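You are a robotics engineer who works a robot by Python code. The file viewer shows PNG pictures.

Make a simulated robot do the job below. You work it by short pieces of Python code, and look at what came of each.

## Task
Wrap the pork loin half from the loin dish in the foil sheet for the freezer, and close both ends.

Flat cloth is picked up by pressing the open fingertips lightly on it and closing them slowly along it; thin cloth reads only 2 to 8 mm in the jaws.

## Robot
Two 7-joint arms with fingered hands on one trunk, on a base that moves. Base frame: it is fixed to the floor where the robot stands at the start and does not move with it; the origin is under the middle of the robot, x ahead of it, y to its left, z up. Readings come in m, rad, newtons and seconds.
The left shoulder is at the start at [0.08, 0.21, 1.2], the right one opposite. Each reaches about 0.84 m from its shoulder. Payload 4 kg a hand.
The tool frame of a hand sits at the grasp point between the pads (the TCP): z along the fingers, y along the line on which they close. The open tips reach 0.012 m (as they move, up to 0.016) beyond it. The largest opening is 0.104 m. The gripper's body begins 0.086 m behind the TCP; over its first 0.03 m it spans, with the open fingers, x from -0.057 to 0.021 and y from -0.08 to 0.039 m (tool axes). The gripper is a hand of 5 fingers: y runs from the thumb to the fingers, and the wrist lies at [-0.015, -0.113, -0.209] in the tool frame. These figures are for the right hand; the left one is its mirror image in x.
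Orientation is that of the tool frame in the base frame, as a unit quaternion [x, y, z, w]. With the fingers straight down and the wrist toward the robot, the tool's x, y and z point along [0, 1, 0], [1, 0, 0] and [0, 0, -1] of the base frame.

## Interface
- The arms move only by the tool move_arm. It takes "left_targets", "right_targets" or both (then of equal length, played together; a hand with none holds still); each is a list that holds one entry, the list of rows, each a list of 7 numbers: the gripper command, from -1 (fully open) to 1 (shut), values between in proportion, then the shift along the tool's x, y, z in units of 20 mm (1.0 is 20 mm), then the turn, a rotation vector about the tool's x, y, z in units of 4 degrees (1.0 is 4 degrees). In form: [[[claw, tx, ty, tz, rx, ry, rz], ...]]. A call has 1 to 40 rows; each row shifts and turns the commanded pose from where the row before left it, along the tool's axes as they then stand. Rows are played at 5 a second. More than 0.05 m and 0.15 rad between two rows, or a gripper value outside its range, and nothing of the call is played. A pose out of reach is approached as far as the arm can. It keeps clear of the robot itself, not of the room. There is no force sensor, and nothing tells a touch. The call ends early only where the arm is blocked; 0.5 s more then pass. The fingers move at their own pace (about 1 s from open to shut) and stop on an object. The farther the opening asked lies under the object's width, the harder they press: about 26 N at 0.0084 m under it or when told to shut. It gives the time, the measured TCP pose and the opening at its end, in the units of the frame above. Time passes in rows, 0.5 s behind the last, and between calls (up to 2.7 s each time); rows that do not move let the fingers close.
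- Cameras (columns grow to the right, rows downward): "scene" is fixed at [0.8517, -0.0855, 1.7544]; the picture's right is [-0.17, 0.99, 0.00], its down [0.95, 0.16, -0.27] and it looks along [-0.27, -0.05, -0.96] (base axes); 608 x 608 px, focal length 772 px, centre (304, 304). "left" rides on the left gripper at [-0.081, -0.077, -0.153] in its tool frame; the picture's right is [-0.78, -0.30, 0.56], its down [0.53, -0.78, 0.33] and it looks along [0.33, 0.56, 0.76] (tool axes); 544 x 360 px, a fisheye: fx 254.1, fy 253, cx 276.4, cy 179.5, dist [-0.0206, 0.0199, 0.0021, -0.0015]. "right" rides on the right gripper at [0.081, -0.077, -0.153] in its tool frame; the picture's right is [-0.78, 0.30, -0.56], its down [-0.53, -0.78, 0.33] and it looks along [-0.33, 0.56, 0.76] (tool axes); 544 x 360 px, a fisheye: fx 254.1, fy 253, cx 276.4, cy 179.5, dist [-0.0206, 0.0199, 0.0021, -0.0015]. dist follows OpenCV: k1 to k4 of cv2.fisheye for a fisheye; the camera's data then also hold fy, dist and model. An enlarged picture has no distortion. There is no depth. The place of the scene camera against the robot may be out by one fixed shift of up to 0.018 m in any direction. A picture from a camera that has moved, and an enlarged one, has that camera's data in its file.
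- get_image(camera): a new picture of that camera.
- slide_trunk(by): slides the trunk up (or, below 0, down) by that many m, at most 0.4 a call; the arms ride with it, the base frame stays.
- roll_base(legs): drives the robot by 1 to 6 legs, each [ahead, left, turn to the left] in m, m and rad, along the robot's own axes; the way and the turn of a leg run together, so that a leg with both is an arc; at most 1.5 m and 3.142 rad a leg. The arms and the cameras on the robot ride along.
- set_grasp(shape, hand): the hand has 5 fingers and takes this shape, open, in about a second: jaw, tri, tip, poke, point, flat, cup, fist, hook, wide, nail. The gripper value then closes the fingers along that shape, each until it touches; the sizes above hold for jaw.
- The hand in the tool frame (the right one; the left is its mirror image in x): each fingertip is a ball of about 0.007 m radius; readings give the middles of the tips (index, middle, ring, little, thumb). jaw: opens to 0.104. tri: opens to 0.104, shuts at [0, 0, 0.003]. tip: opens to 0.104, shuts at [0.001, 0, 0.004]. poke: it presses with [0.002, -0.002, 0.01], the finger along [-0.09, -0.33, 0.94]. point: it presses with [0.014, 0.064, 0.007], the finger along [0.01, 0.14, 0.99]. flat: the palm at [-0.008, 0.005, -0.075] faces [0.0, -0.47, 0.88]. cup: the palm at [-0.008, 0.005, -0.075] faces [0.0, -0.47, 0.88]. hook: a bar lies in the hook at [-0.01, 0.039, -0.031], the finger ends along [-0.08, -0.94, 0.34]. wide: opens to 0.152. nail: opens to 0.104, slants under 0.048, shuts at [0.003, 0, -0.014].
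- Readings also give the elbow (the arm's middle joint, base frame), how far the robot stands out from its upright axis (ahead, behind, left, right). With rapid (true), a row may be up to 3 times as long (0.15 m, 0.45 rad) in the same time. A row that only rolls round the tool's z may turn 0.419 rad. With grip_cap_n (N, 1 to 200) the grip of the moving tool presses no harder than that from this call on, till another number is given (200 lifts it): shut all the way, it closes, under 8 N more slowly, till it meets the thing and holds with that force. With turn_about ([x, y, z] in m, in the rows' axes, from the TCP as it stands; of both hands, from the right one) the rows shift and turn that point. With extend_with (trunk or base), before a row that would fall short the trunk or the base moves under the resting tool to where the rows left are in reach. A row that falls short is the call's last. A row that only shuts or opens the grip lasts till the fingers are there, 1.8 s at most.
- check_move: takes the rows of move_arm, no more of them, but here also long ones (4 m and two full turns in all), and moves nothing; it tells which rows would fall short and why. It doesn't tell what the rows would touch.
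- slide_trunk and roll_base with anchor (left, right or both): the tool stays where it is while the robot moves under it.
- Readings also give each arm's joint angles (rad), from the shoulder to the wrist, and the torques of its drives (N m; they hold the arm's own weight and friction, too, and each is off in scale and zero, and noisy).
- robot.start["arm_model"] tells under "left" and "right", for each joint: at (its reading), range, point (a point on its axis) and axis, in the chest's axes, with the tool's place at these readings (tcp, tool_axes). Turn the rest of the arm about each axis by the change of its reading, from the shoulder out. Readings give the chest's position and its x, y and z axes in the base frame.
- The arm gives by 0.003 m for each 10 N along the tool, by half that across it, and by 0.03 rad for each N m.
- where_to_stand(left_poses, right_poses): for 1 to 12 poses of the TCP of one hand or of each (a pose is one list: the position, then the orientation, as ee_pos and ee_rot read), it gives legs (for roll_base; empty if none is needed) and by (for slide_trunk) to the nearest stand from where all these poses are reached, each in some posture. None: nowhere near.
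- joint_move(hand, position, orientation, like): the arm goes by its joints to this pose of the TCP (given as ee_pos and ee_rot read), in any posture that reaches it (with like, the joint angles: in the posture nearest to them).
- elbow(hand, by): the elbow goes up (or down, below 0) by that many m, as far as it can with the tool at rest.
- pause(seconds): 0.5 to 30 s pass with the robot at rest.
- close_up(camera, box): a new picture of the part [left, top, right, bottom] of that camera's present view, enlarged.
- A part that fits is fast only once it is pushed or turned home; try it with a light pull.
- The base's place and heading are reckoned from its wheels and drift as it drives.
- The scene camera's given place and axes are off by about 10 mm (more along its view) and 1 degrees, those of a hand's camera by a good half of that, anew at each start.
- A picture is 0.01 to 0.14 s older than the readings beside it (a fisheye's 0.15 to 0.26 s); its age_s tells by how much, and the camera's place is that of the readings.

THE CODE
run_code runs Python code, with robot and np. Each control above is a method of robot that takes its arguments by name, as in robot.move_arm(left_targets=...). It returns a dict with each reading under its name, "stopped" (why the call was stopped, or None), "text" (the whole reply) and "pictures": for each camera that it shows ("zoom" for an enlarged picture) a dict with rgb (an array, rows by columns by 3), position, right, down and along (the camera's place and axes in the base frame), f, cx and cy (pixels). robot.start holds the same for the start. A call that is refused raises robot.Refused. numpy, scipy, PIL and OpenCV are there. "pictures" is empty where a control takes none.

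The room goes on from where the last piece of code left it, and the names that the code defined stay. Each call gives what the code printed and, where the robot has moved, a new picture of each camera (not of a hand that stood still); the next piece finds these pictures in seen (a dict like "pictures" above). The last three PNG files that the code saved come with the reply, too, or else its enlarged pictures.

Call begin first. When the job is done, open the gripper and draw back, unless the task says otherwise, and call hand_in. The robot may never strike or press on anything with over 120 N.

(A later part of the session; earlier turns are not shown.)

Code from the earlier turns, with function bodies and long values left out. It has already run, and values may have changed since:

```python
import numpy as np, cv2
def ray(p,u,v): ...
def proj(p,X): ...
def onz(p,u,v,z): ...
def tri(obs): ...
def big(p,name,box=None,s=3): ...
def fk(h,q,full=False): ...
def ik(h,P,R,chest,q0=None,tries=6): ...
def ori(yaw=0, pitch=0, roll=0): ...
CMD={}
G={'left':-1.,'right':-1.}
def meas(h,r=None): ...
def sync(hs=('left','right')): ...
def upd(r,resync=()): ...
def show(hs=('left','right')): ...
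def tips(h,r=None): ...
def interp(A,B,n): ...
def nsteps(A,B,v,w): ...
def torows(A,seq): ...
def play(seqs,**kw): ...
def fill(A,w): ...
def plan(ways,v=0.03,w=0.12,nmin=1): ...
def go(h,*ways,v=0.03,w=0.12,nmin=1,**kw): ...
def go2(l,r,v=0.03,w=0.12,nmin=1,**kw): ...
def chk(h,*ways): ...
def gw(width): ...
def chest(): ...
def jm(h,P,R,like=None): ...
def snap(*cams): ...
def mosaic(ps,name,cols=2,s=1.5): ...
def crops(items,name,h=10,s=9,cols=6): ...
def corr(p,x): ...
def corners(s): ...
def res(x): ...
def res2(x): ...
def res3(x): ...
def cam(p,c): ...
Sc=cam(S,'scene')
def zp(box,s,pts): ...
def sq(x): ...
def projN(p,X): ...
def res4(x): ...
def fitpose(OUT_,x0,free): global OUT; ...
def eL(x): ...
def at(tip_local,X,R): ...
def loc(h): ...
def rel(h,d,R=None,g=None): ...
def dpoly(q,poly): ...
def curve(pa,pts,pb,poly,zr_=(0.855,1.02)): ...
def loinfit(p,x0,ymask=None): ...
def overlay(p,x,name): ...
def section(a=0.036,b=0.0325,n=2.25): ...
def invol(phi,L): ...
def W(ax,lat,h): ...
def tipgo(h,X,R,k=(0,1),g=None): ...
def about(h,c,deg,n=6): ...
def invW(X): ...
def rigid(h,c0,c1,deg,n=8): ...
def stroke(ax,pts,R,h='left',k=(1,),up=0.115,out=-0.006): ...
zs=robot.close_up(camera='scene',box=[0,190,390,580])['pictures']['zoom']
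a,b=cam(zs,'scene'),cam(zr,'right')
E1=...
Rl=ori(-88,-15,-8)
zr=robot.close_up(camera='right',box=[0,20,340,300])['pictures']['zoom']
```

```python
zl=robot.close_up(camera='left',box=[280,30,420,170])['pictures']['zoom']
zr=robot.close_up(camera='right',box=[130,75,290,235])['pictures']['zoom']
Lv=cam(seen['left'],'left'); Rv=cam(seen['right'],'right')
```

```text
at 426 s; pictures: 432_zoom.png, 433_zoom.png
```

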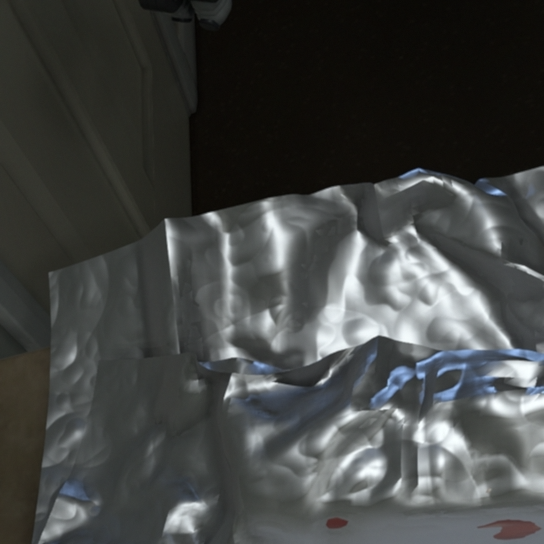

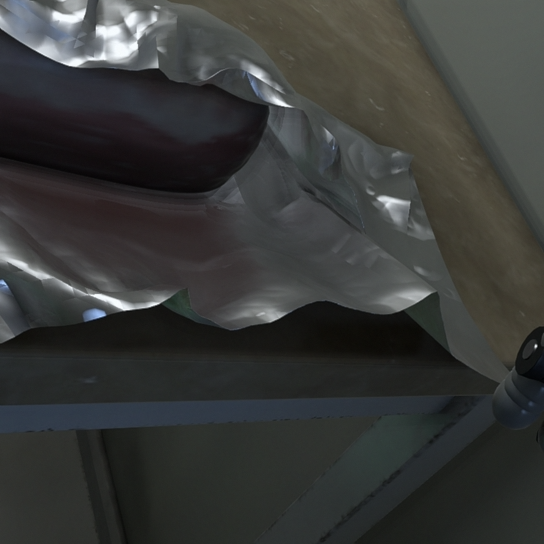

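```python
a,b=cam(zl,'left'),cam(zr,'right')
print('kink',tri([(a,165,219),(b,438,293)]),'corner',tri([(a,49,272),(b,505,385)]),'pinchmark',tri([(a,418,168),(b,187,288)]))
print(curve(a,[(49,272),(100,255),(135,240),(165,219),(200,214),(250,203),(300,194),(340,186),(380,182),(418,168),(470,182),(520,174)],b,[(0,343),(35,327),(100,318),(160,303),(187,288),(192,310),(230,330),(270,322),(320,301),(380,314),(410,308),(438,293),(450,350),(505,385)],zr_=(0.83,0.92)))
print(curve(Sc,[(45,217),(33,265),(22,305),(14,335)],Rv,[(0,191),(60,182),(110,177),(130,169)],zr_=(0.83,0.92)))
```

```text
kink (array([ 0.8245, -0.4339,  0.9187]), [0.0008, 0.0008]) corner (array([ 0.8994, -0.4512,  0.8797]), [0.0053, 0.0053]) pinchmark (array([ 0.726 , -0.4302,  0.9063]), [0.0075, 0.0075])
[[ 0.9029 -0.4535  0.883  22.0862]
 [ 0.8694 -0.4495  0.888   0.9808]
 [ 0.8466 -0.4452  0.896   0.4832]
 [ 0.824  -0.4338  0.918   1.3348]
 [ 0.8093 -0.4364  0.91    1.2189]
 [ 0.7866 -0.4348  0.908   0.015 ]
 [ 0.7658 -0.4363  0.901   0.0729]
 [ 0.7494 -0.4375  0.896   1.0503]
 [ 0.7336 -0.4291  0.901   0.3074]
 [ 0.7188 -0.4338  0.896   0.2739]
 [ 0.6997 -0.4299  0.881   0.6316]
 [ 0.6819 -0.4279  0.879  55.8877]]
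[[ 0.5394 -0.4389  0.866  44.5147]
 [ 0.6015 -0.4385  0.865   0.4786]
 [ 0.6537 -0.4358  0.873   0.0133]
 [ 0.6915 -0.4331  0.88    0.3986]]
at 426 s; pictures: none, as the robot has not moved
```

```python
Rr_=ori(82,40); Pp=np.array([.808,-0.4235,0.904])
go('left',([.70,-0.20,1.04],ori(-85,-5),gw(0.04)),v=0.03)
chk('right',(Pp-Rr_[:,2]*0.05,Rr_),(Pp,))
go('right',(Pp-Rr_[:,2]*0.05+[0,-0.01,0],Rr_,gw(0.04)),v=0.02)
go('right',(Pp,),v=0.006); print(tips('right')); show(['right'])
z=robot.close_up(camera='right',box=[170,120,370,320])
go('right',(None,None,gw(0.003)),nmin=7,grip_cap_n=12)
r=go('right',(None,None,1),nmin=4); print(r['right_gripper_width'],tips('right'))
z=robot.close_up(camera='right',box=[170,120,370,320])
```

```text
every row is in reach
right fingertips at the last pose, as now bent (base frame): [[0.799, -0.397, 0.917], [0.817, -0.4, 0.917], [0.824, -0.465, 0.94], [0.834, -0.472, 0.945], [0.802, -0.441, 0.882]]
[[ 0.799  -0.3965  0.9169]
 [ 0.8161 -0.3995  0.9166]
 [ 0.8235 -0.4647  0.9404]
 [ 0.8335 -0.471   0.945 ]
 [ 0.8021 -0.4405  0.8834]]
right P [ 0.8046 -0.4213  0.9027] err [-3.4  2.2 -1.3] rot [-0.4  0.2 -0.2] w 0.0383 q [ 0.68  0.99 -0.86  0.58  2.02 -1.63 -1.75] elb [ 0.49 -0.58  1.03]
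0.0079 [[ 0.7976 -0.4117  0.9057]
 [ 0.815  -0.4166  0.904 ]
 [ 0.8228 -0.4708  0.9495]
 [ 0.8345 -0.4751  0.9542]
 [ 0.8032 -0.4233  0.9004]]
at 437 s; pictures: scene, right, left, 438_zoom.png, 441_zoom.png
```

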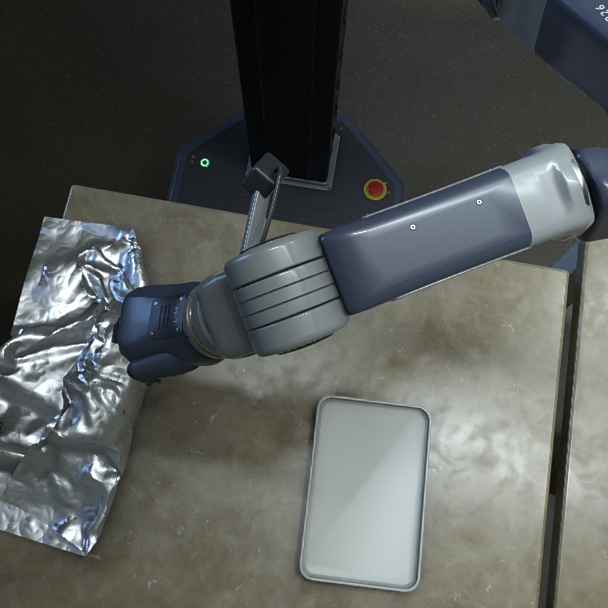

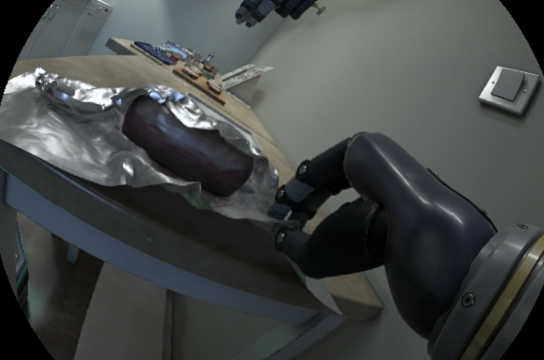

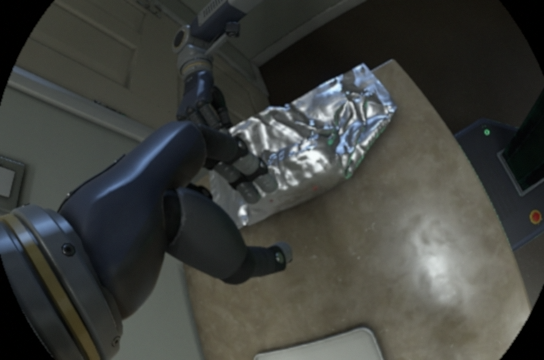

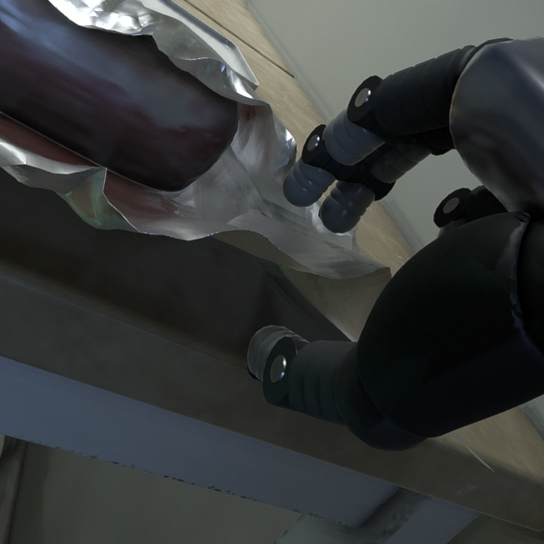

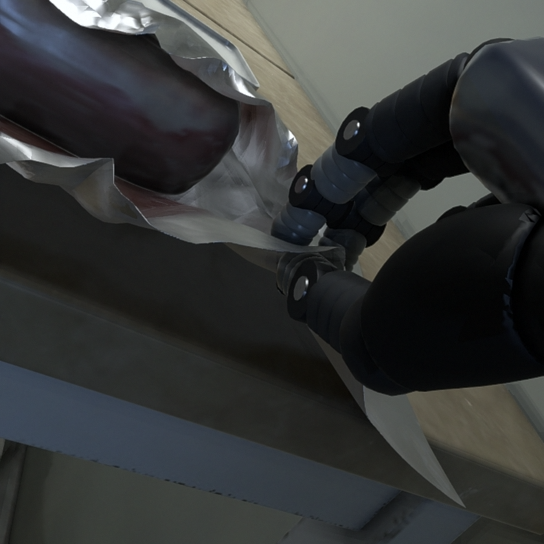

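```python
Rl=ori(-88,-30,6)
chk('left',([.64,-0.33,1.0],ori(-88,-20,4)),([.637,-0.44,0.93],Rl),([.637,-0.44,0.876],),([.637,-0.42,0.876],))
```

```text
every row is in reach
left fingertips at the last pose, as now bent (base frame): [[0.628, -0.443, 0.859], [0.646, -0.443, 0.861], [0.654, -0.443, 0.93], [0.666, -0.446, 0.937], [0.635, -0.396, 0.888]]
at 437 s; pictures: scene
```

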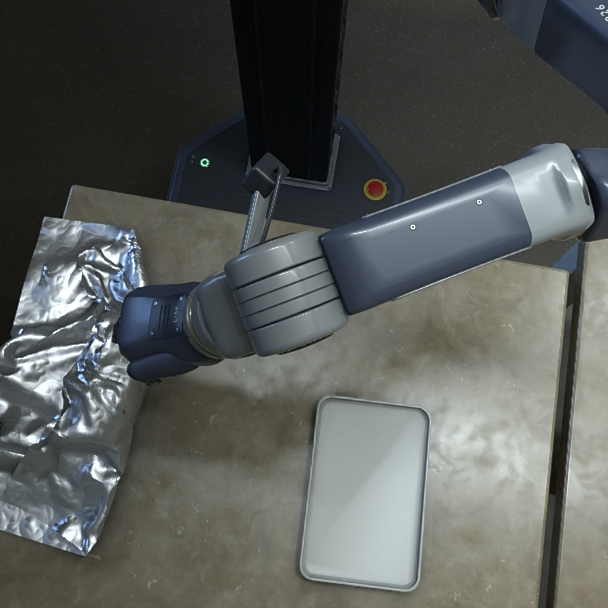

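```python
go('left',([.64,-0.33,1.0],ori(-88,-20,4)),([.637,-0.436,0.93],Rl),v=0.025)
go('left',([.637,-0.436,0.878],),v=0.008); print(tips('left')); show()
z=robot.close_up(camera='left',box=[190,130,350,290])
z=robot.close_up(camera='right',box=[0,40,200,240])
```

```text
[[ 0.6277 -0.4588  0.862 ]
 [ 0.6469 -0.4598  0.8645]
 [ 0.6546 -0.4599  0.933 ]
 [ 0.6664 -0.4626  0.9402]
 [ 0.6362 -0.4121  0.8914]]
left P [ 0.6362 -0.4378  0.8798] err [-0.8 -1.8  1.8] rot [ 0.1  0.1 -0.4] w 0.0404 q [-0.64  1.57 -1.98  0.7   1.83 -1.16 -0.29] elb [ 0.56 -0.16  1.2 ]
right P [ 0.8058 -0.4224  0.9037] err [-2.2  1.1 -0.3] rot [-0.3  0.3 -0.1] w 0.0036 q [ 0.69  1.   -0.9   0.6   2.06 -1.62 -1.74] elb [ 0.49 -0.59  1.03]
at 442 s; pictures: scene, right, left, 447_zoom.png, 448_zoom.png
```

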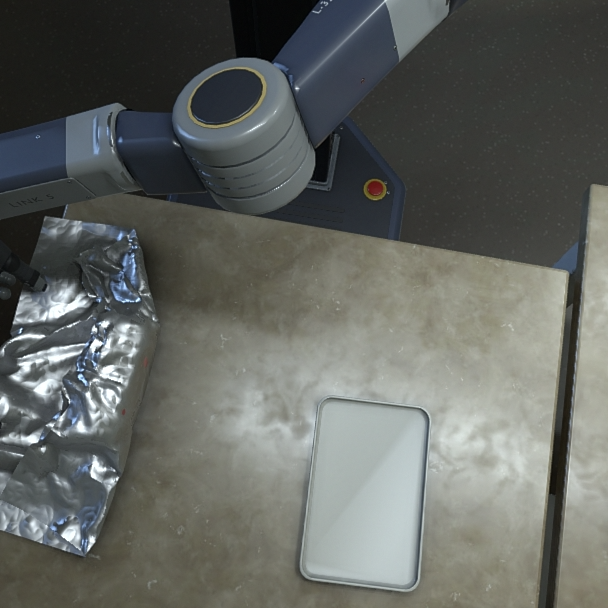

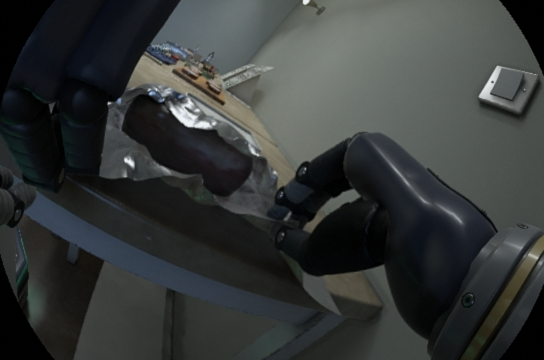

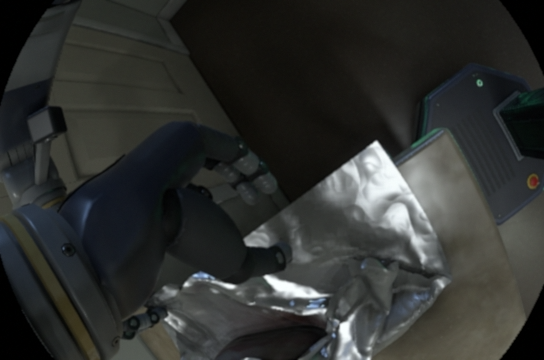

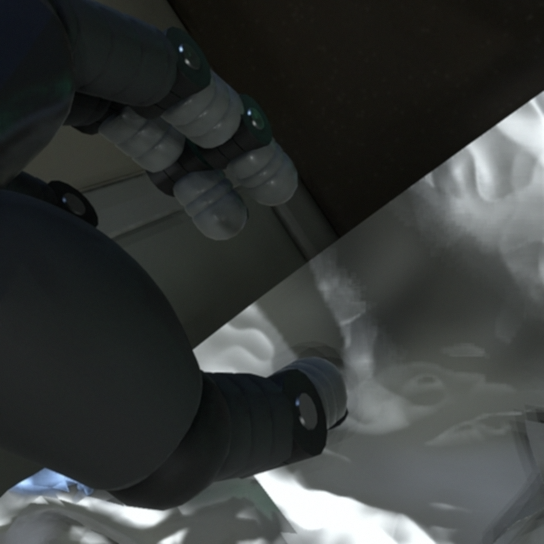

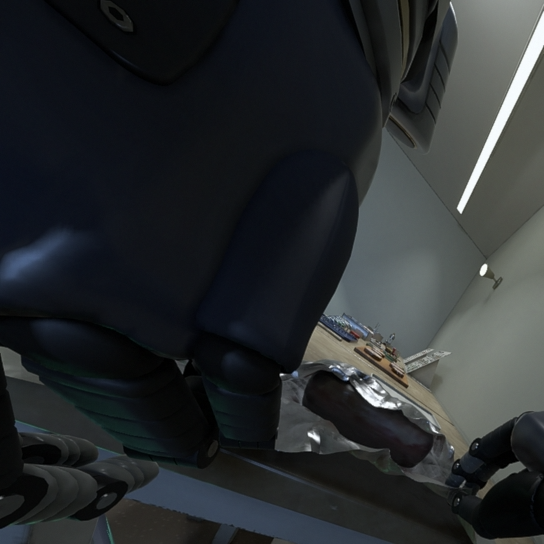

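```python
go('left',([.637,-0.434,0.871],),([.637,-0.409,0.871],),v=0.005); print(tips('left'))
go('left',([.637,-0.407,0.885],),v=0.004); print(tips('left'))
z=robot.close_up(camera='left',box=[190,130,350,290])
go('left',([.637,-0.4185,0.880],None,gw(0.003)),nmin=7,grip_cap_n=12)
r=go('left',(None,None,1),nmin=4); print(r['left_gripper_width'],tips('left'))
z=robot.close_up(camera='left',box=[190,130,350,290])
go('left',([.636,-0.414,0.905],ori(-88,-26,5)),v=0.005)
z=robot.close_up(camera='left',box=[130,100,390,360])
```

```text
[[ 0.6266 -0.4322  0.8543]
 [ 0.6457 -0.4331  0.8567]
 [ 0.6534 -0.4331  0.9253]
 [ 0.6652 -0.4357  0.9324]
 [ 0.6349 -0.3853  0.8836]]
[[ 0.6269 -0.4306  0.8685]
 [ 0.646  -0.4315  0.8709]
 [ 0.6536 -0.4315  0.9395]
 [ 0.6654 -0.4341  0.9467]
 [ 0.6352 -0.3837  0.8978]]
0.0031 [[ 0.6274 -0.4215  0.8754]
 [ 0.6442 -0.4229  0.8779]
 [ 0.6532 -0.447   0.9404]
 [ 0.6651 -0.451   0.9472]
 [ 0.6349 -0.4151  0.8828]]
at 450 s; pictures: scene, left, 452_zoom.png, 455_zoom.png, 457_zoom.png
```

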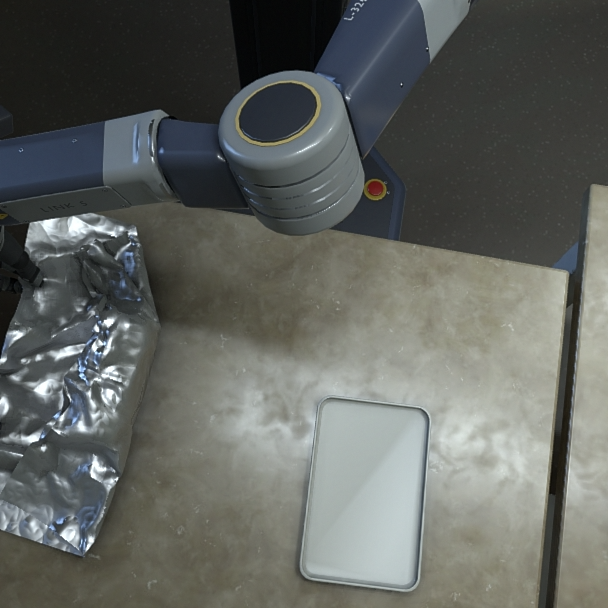

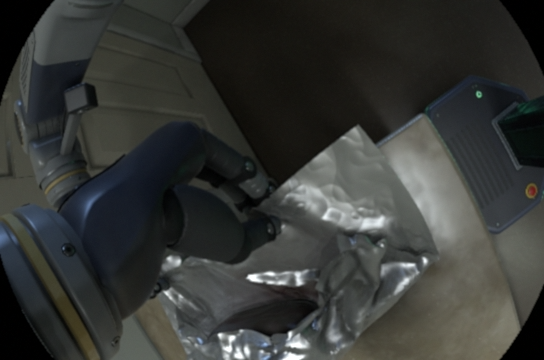

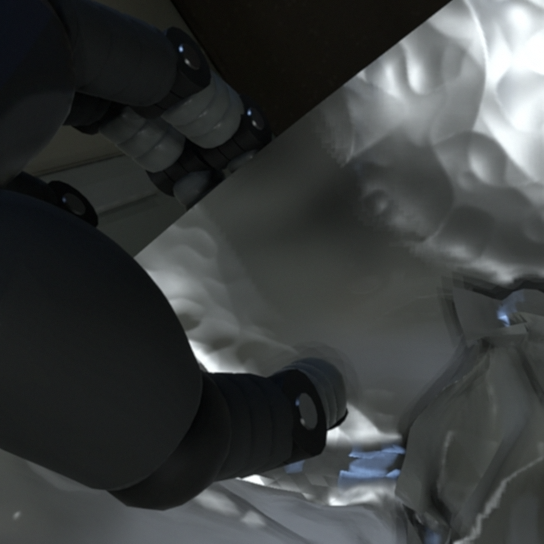

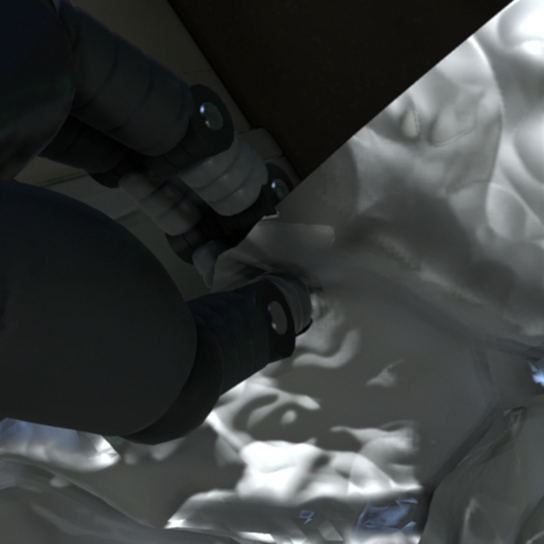

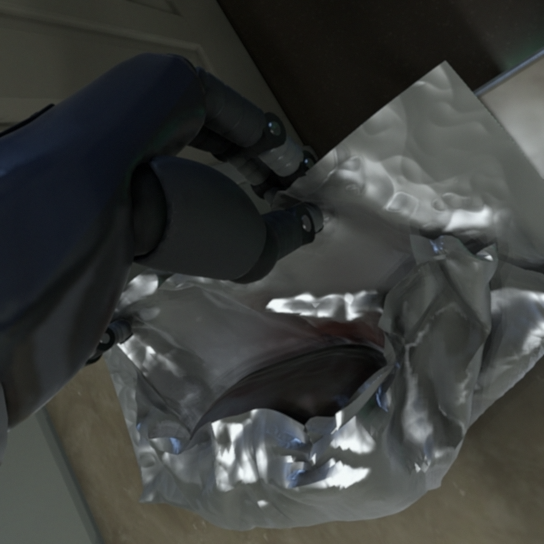

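```python
FR={'c':np.array([.733,-.307,.8605]),'psi':0.0}
for phi in (45,60,75,90,105,120): print(phi,np.round(invol(phi,0.121),3))
go2([([.632,-0.399,0.930],ori(-88,-20,4)),([.629,-0.384,0.945],ori(-88,-14,3))],[([.814,-0.403,0.930],ori(84,30)),([.818,-0.387,0.945],ori(85,22))],v=0.005); show()
z=robot.close_up(camera='right',box=[30,60,350,340])
z=robot.close_up(camera='scene',box=[0,200,380,580])
```

```text
45 [0.093 0.072]
60 [0.075 0.086]
75 [0.055 0.094]
90 [0.037 0.097]
105 [0.022 0.095]
120 [0.011 0.09 ]
left P [ 0.6279 -0.3861  0.9457] err [-1.1 -2.1  0.7] rot [ 0.1  0.3 -0.1] w 0.001 q [-0.19  1.73 -1.86  1.29  1.8  -0.94 -0.13] elb [ 0.61 -0.03  1.25]
right P [ 0.8144 -0.3847  0.9436] err [-3.6  2.3 -1.4] rot [-0.3  0.3 -0.1] w 0.0038 q [ 0.66  1.12 -1.    0.86  1.88 -1.51 -1.43] elb [ 0.51 -0.59  1.06]
at 453 s; pictures: scene, right, left, 460_zoom.png, 461_zoom.png
```

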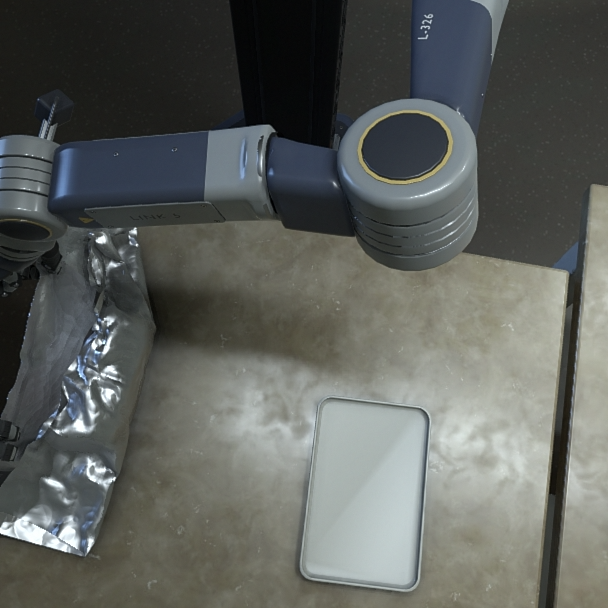

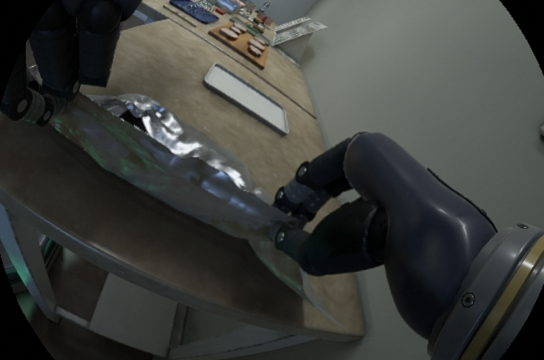

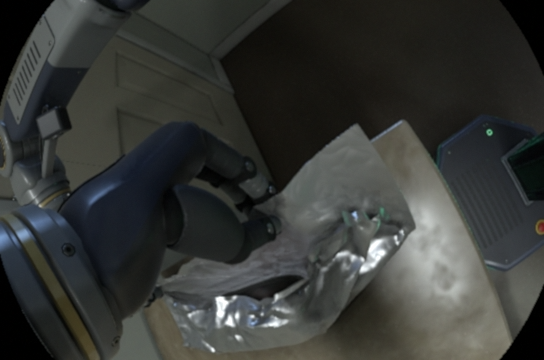

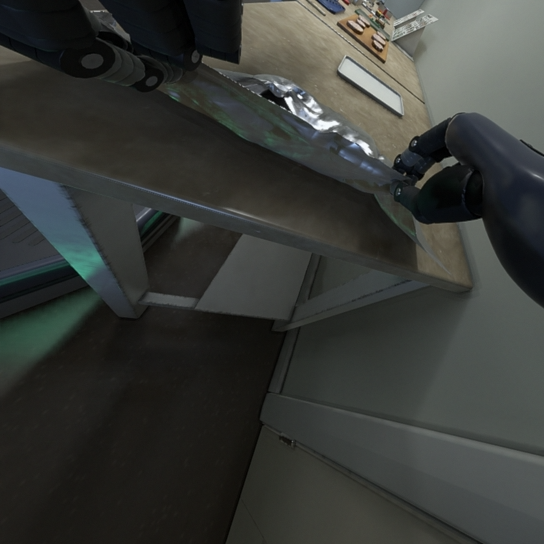

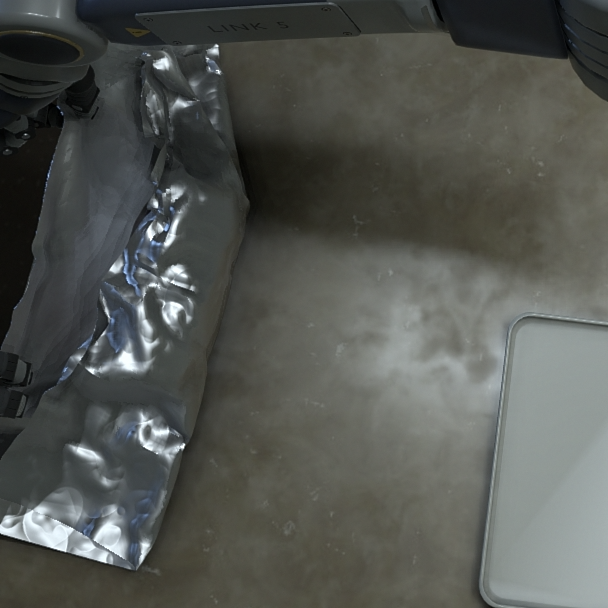

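```python
wl=[];wr=[]
for y,h,pl,pr in [(-0.058,0.094,-7,12),(-0.038,0.098,0,3),(-0.020,0.096,7,-6),(-0.008,0.092,13,-13)]:
    wl.append((W(-0.105,y+0.002,h-0.0005),ori(-88,pl,2))); wr.append((W(0.090,y-0.002,h+0.0015),ori(86,pr)))
go2(wl,wr,v=0.005); show()
z=robot.close_up(camera='right',box=[70,100,350,340])
z=robot.close_up(camera='left',box=[130,90,430,360])
```

```text
left P [ 0.6274 -0.3143  0.9526] err [-0.6 -1.3  0.6] rot [ 0.2 -0.2 -0.1] w 0.001 q [ 0.39  1.55 -1.79  1.73  1.74 -0.5  -0.35] elb [0.58 0.13 1.2 ]
right P [ 0.8204 -0.3142  0.9531] err [-2.6  2.8 -0.9] rot [-0.2  0.1  0.1] w 0.0036 q [ 0.38  1.39 -1.27  0.94  1.59 -1.46 -0.98] elb [ 0.58 -0.54  1.14]
at 457 s; pictures: scene, right, left, 464_zoom.png, 465_zoom.png
```

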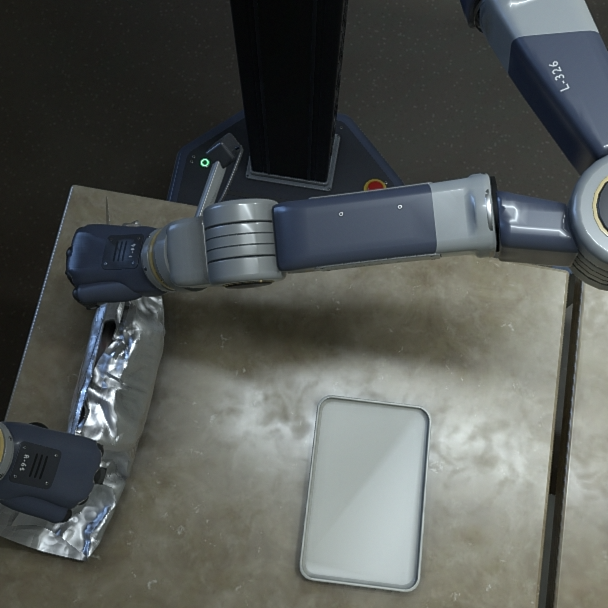

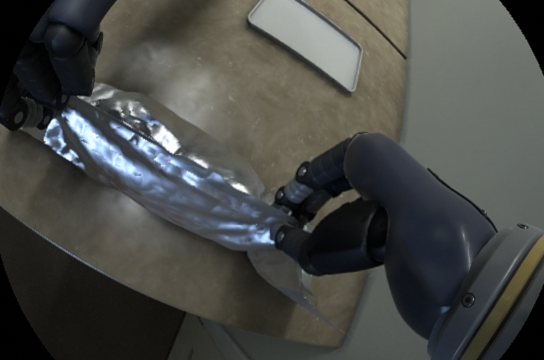

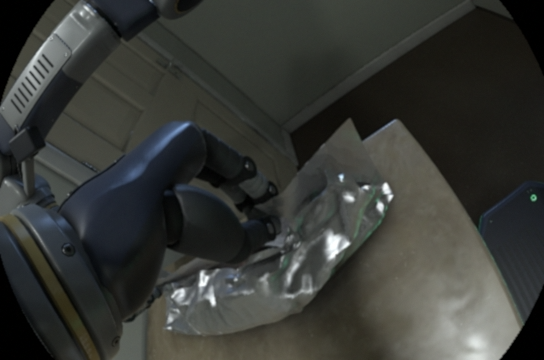

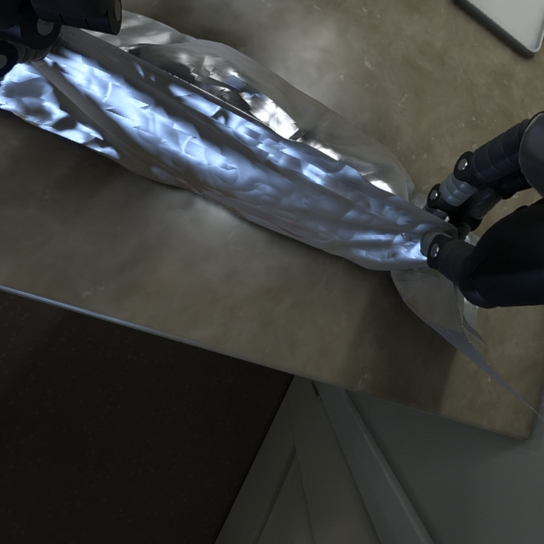

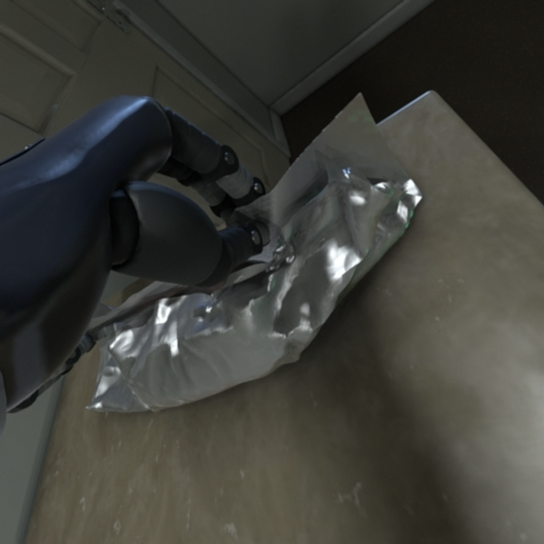

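```python
z=robot.close_up(camera='scene',box=[40,280,190,430])
z=robot.close_up(camera='left',box=[210,190,330,310])
z=robot.close_up(camera='right',box=[60,70,220,200])
```

```text
at 457 s; pictures: 467_zoom.png, 468_zoom.png, 469_zoom.png
```

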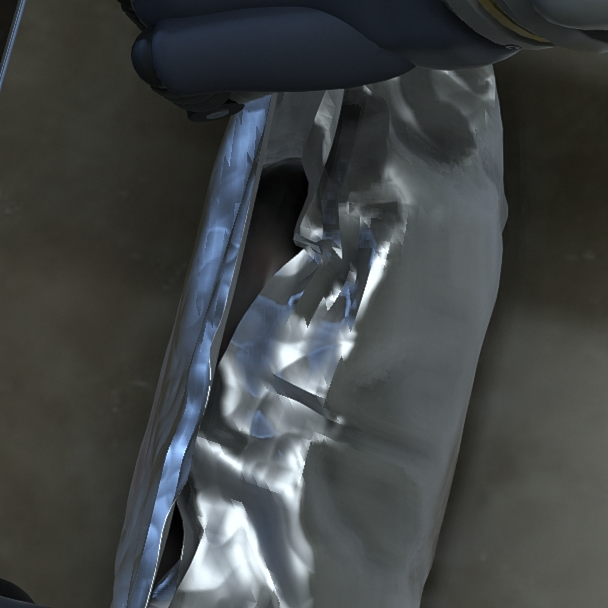

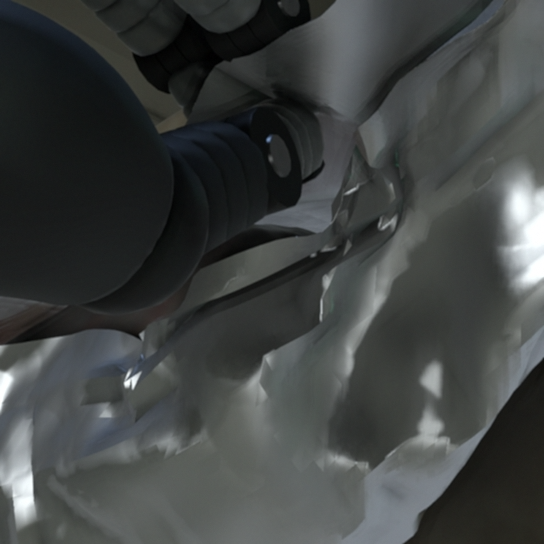

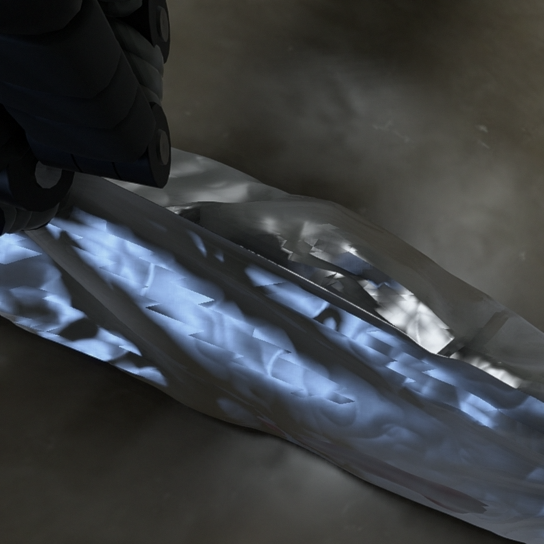

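```python
zs=robot.close_up(camera='scene',box=[40,280,190,430])['pictures']['zoom']
zl=robot.close_up(camera='left',box=[210,190,330,310])['pictures']['zoom']
zr=robot.close_up(camera='right',box=[60,70,220,200])['pictures']['zoom']
a,b,c_=cam(zs,'scene'),cam(zl,'left'),cam(zr,'right')
print(curve(a,[(333,95),(322,120),(305,175),(297,238),(262,295),(222,365)],b,[(335,225),(280,240),(200,270),(185,300),(140,335),(70,330),(0,345)]))
print(curve(a,[(270,100),(250,200),(225,330),(210,400),(175,500)],c_,[(60,170),(130,192),(245,248),(350,300),(440,355),(544,400)]))
print('left side',[onz(a,u,v,0.885) for u,v in [(505,210),(495,300),(465,430),(425,600)]])
print(tips('left')[[0,1,4]],tips('right')[[0,1,4]])
```

```text
[[ 0.6468 -0.3035  0.933   0.021 ]
 [ 0.6539 -0.3052  0.932   0.3011]
 [ 0.6696 -0.3064  0.932   1.2389]
 [ 0.6855 -0.3069  0.924   0.6896]
 [ 0.6999 -0.317   0.909   0.1686]
 [ 0.7182 -0.3286  0.891   0.1328]]
[[ 0.6585 -0.3099  0.967   1.0124]
 [ 0.6855 -0.3088  0.968   0.1877]
 [ 0.7192 -0.3083  0.965   0.7486]
 [ 0.7374 -0.308   0.965   0.1822]
 [ 0.7639 -0.3097  0.969  18.6889]]
left side [array([ 0.6612, -0.2613,  0.885 ]), array([ 0.6871, -0.2587,  0.885 ]), array([ 0.7246, -0.2595,  0.885 ]), array([ 0.7724, -0.2606,  0.885 ])]
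[[ 0.6179 -0.3199  0.9508]
 [ 0.6371 -0.319   0.9507]
 [ 0.6281 -0.3088  0.9493]] [[ 0.8134 -0.3066  0.9484]
 [ 0.8308 -0.3104  0.9492]
 [ 0.8199 -0.3162  0.9519]]
at 457 s; pictures: 470_zoom.png, 471_zoom.png, 472_zoom.png
```

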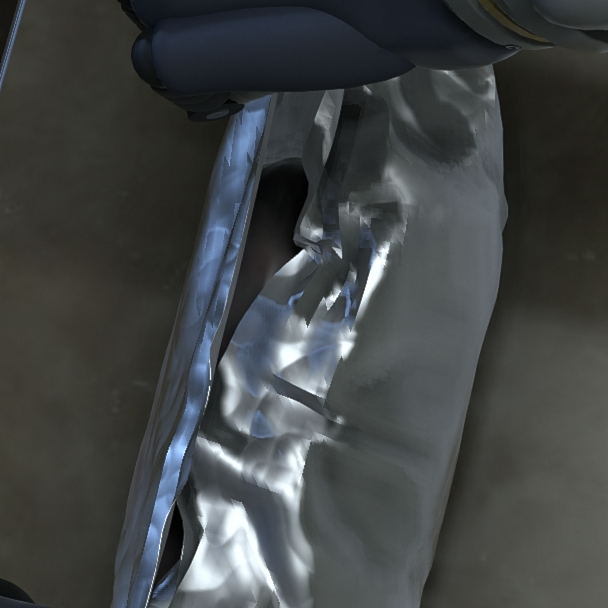

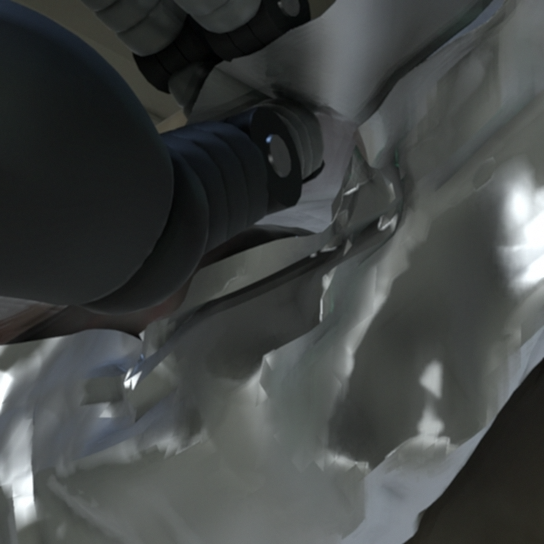

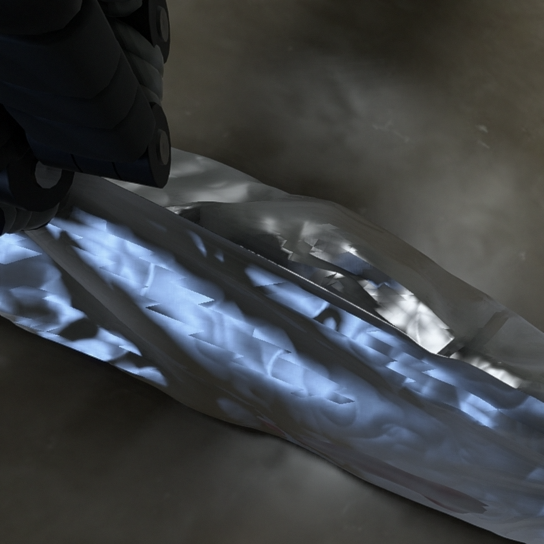

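```python
wl=[];wr=[]
for y,h,pl,pr in [(0.004,0.090,20,-20),(0.015,0.085,27,-27)]:
    wl.append((W(-0.105,y+0.002,h+0.001),ori(-88,pl,2))); wr.append((W(0.090,y-0.002,h),ori(86,pr)))
go2(wl,wr,v=0.004); show()
z=robot.close_up(camera='scene',box=[30,260,230,460])
z=robot.close_up(camera='left',box=[150,130,400,360])
z=robot.close_up(camera='right',box=[60,90,340,330])
```

```text
left P [ 0.6282 -0.2918  0.9478] err [ 0.2 -1.8  1.3] rot [-0.2  0.1 -0.1] w 0.001 q [ 0.64  1.23 -1.74  1.78  1.89 -0.48 -0.82] elb [0.53 0.19 1.1 ]
right P [ 0.8208 -0.2908  0.9439] err [-2.2  3.2 -1.6] rot [-0.3  0.3 -0.1] w 0.0036 q [ 0.18  1.45 -1.37  0.83  1.48 -1.53 -0.87] elb [ 0.6  -0.49  1.16]
at 459 s; pictures: scene, right, left, 474_zoom.png, 475_zoom.png, 476_zoom.png
```

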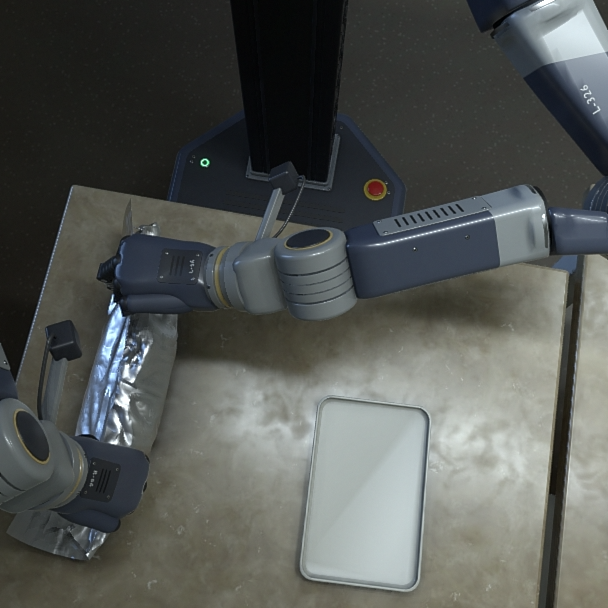

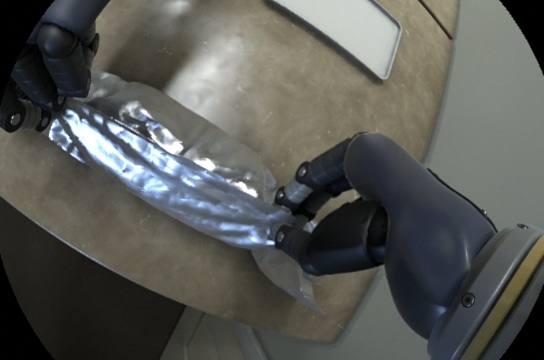

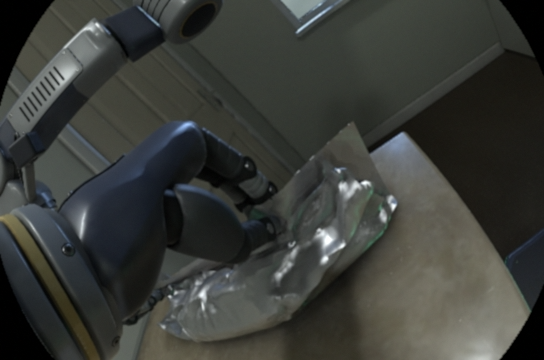

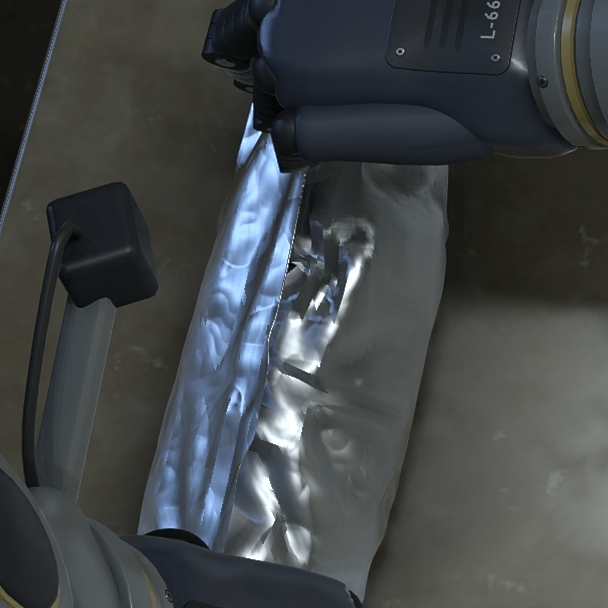

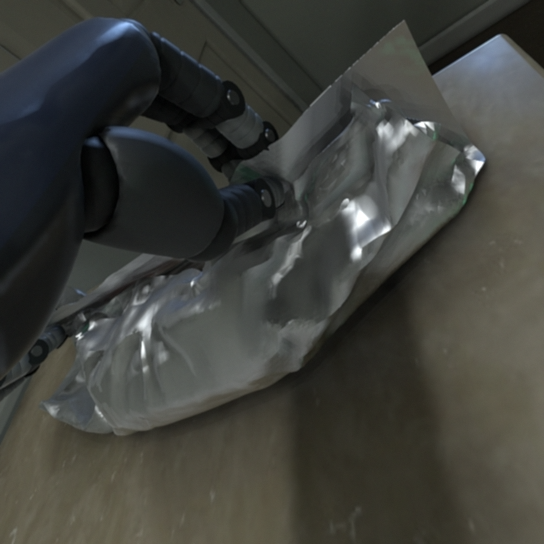

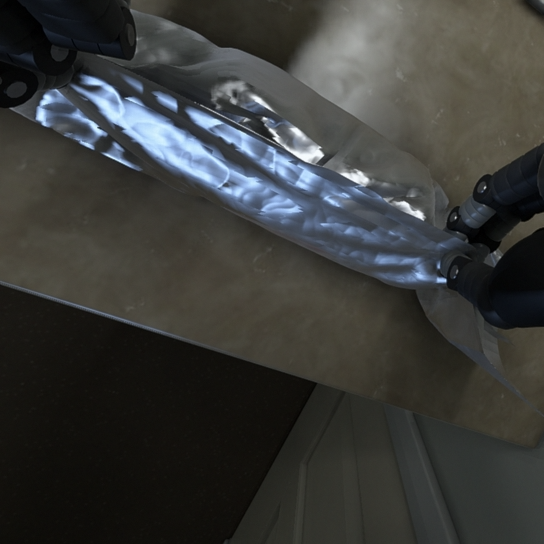

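```python
wl=[];wr=[]
for y,h,pl,pr in [(0.023,0.076,32,-32),(0.030,0.064,37,-36)]:
    wl.append((W(-0.104,y+0.002,h+0.001),ori(-88,pl,2))); wr.append((W(0.090,y-0.002,h+0.002),ori(86,pr)))
go2(wl,wr,v=0.004); show()
z=robot.close_up(camera='scene',box=[30,260,230,460])
z=robot.close_up(camera='left',box=[150,130,400,360])
z=robot.close_up(camera='right',box=[60,90,340,330])
```

```text
left P [ 0.6285 -0.2761  0.9261] err [-0.5 -1.1  0.6] rot [-0.1 -0.2 -0.3] w 0.0011 q [ 0.82  0.92 -1.7   1.71  2.01 -0.62 -1.23] elb [0.46 0.19 1.02]
right P [ 0.8199 -0.2768  0.9258] err [-3.1  2.2 -0.7] rot [-0.2  0.3 -0.1] w 0.0033 q [ 0.03  1.46 -1.44  0.69  1.41 -1.56 -0.84] elb [ 0.61 -0.45  1.16]
at 461 s; pictures: scene, right, left, 479_zoom.png, 480_zoom.png, 481_zoom.png
```

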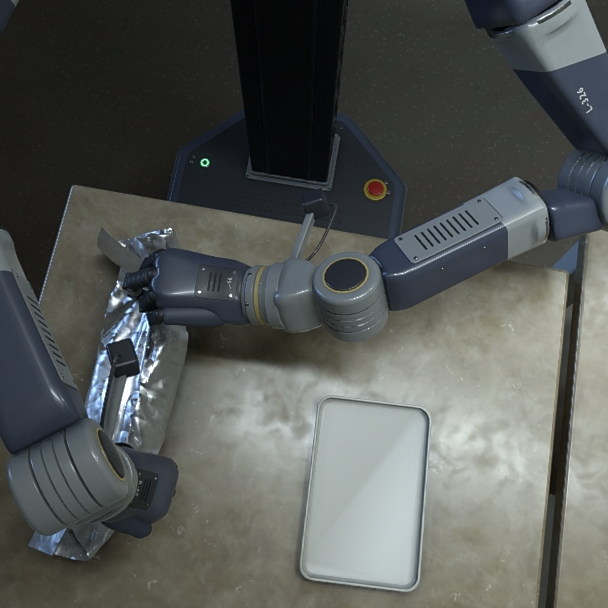

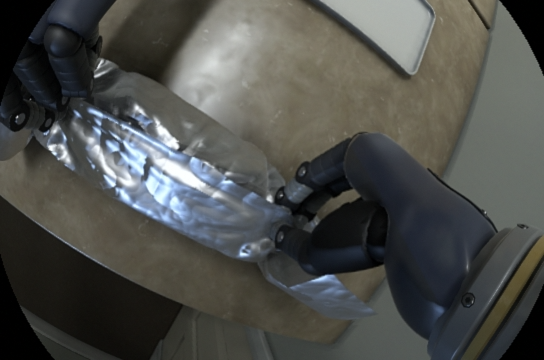

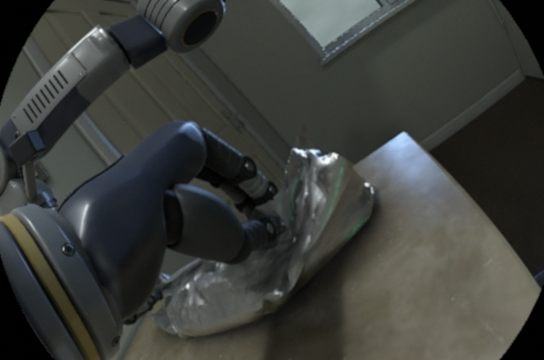

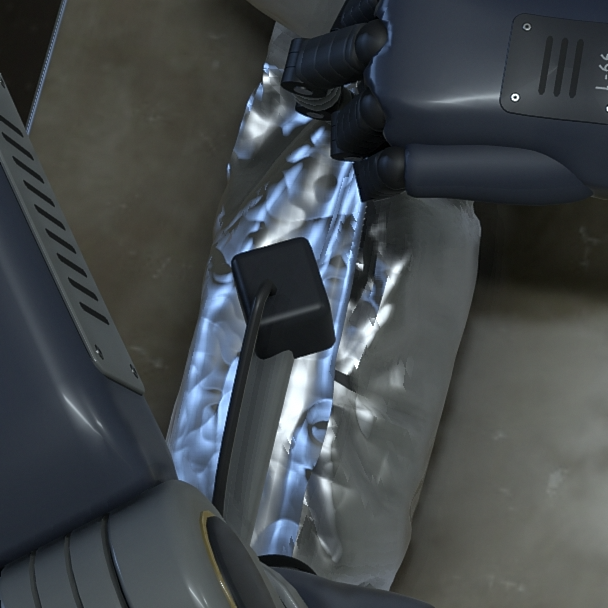

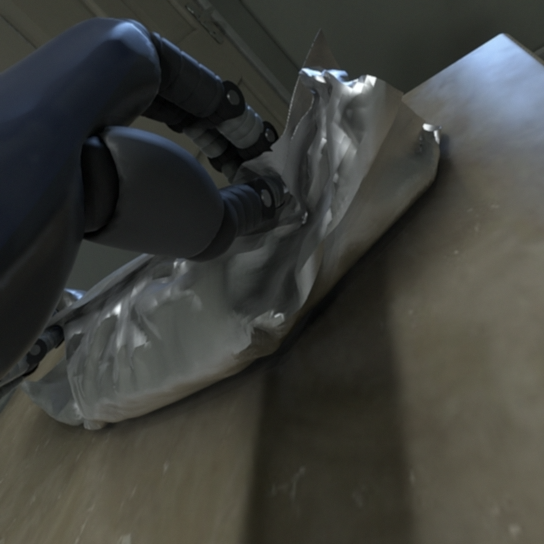

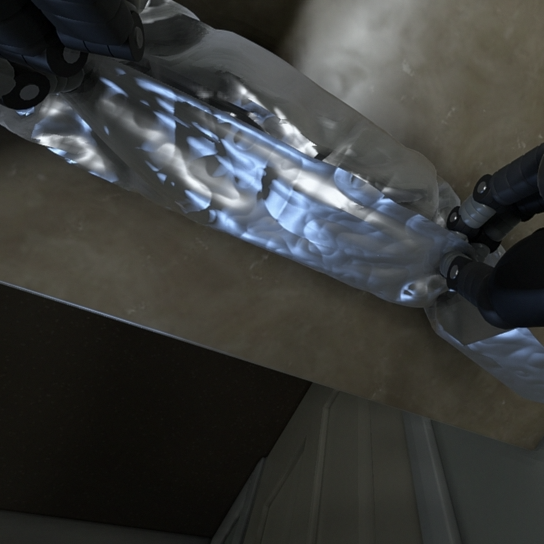

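```python
Rl=CMD['left'][1]
go('left',(CMD['left'][0]+Rl[:,1]*0.009,None,gw(0.022)),nmin=5)
z=robot.close_up(camera='left',box=[190,130,350,290])
go('left',rel('left',[0,0.02,0.003]),v=0.004)
z=robot.close_up(camera='left',box=[190,130,350,290])
go('left',rel('left',[0,0.02,0.006]),v=0.005)
z=robot.close_up(camera='left',box=[150,110,390,350])
```

```text
at 467 s; pictures: scene, left, 484_zoom.png, 486_zoom.png, 488_zoom.png
```

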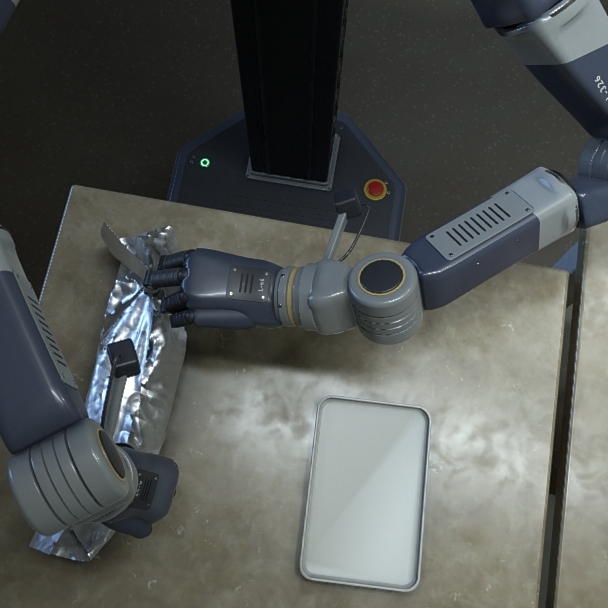

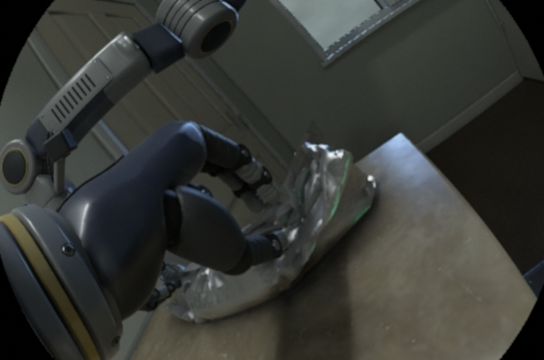

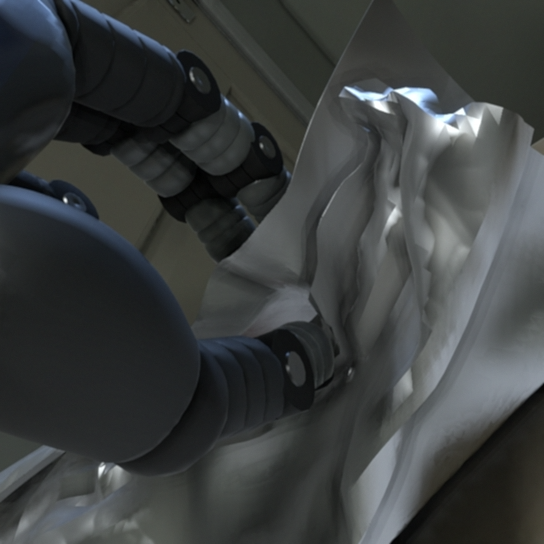

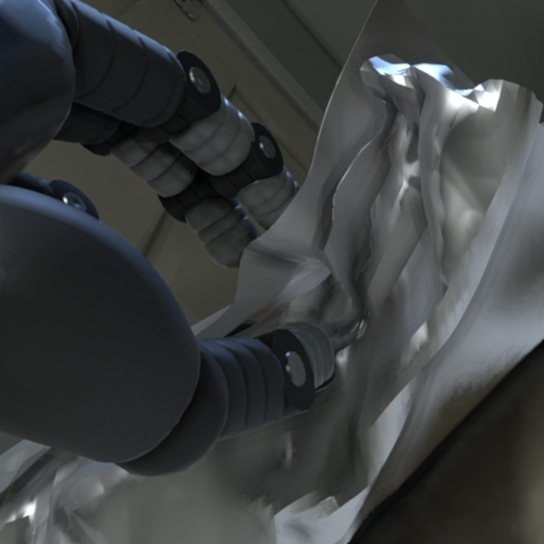

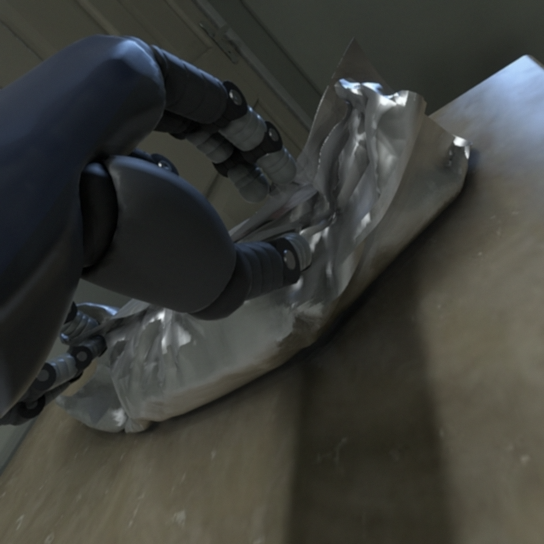

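```python
go('left',rel('left',[0,0.015,0.015]),v=0.005)
go('left',([.68,-0.13,0.99],ori(-85,10),gw(0.05)),v=0.02); show()
zs=robot.close_up(camera='scene',box=[0,200,260,460])['pictures']['zoom']
zl=robot.close_up(camera='left',box=[170,20,400,220])['pictures']['zoom']
zr=robot.close_up(camera='right',box=[0,30,220,230])['pictures']['zoom']
```

```text
left P [ 0.6798 -0.1305  0.9906] err [-0.2 -0.5  0.6] rot [ 0.1 -0.   0.1] w 0.0467 q [ 0.89  1.49 -1.58  1.7   2.08 -0.96 -0.87] elb [0.48 0.25 1.18]
right P [ 0.8204 -0.2756  0.9255] err [-2.6  3.4 -1. ] rot [-0.2  0.3 -0.1] w 0.0033 q [ 0.03  1.45 -1.44  0.69  1.41 -1.56 -0.84] elb [ 0.61 -0.44  1.16]
at 470 s; pictures: scene, left, 492_zoom.png, 493_zoom.png, 494_zoom.png
```

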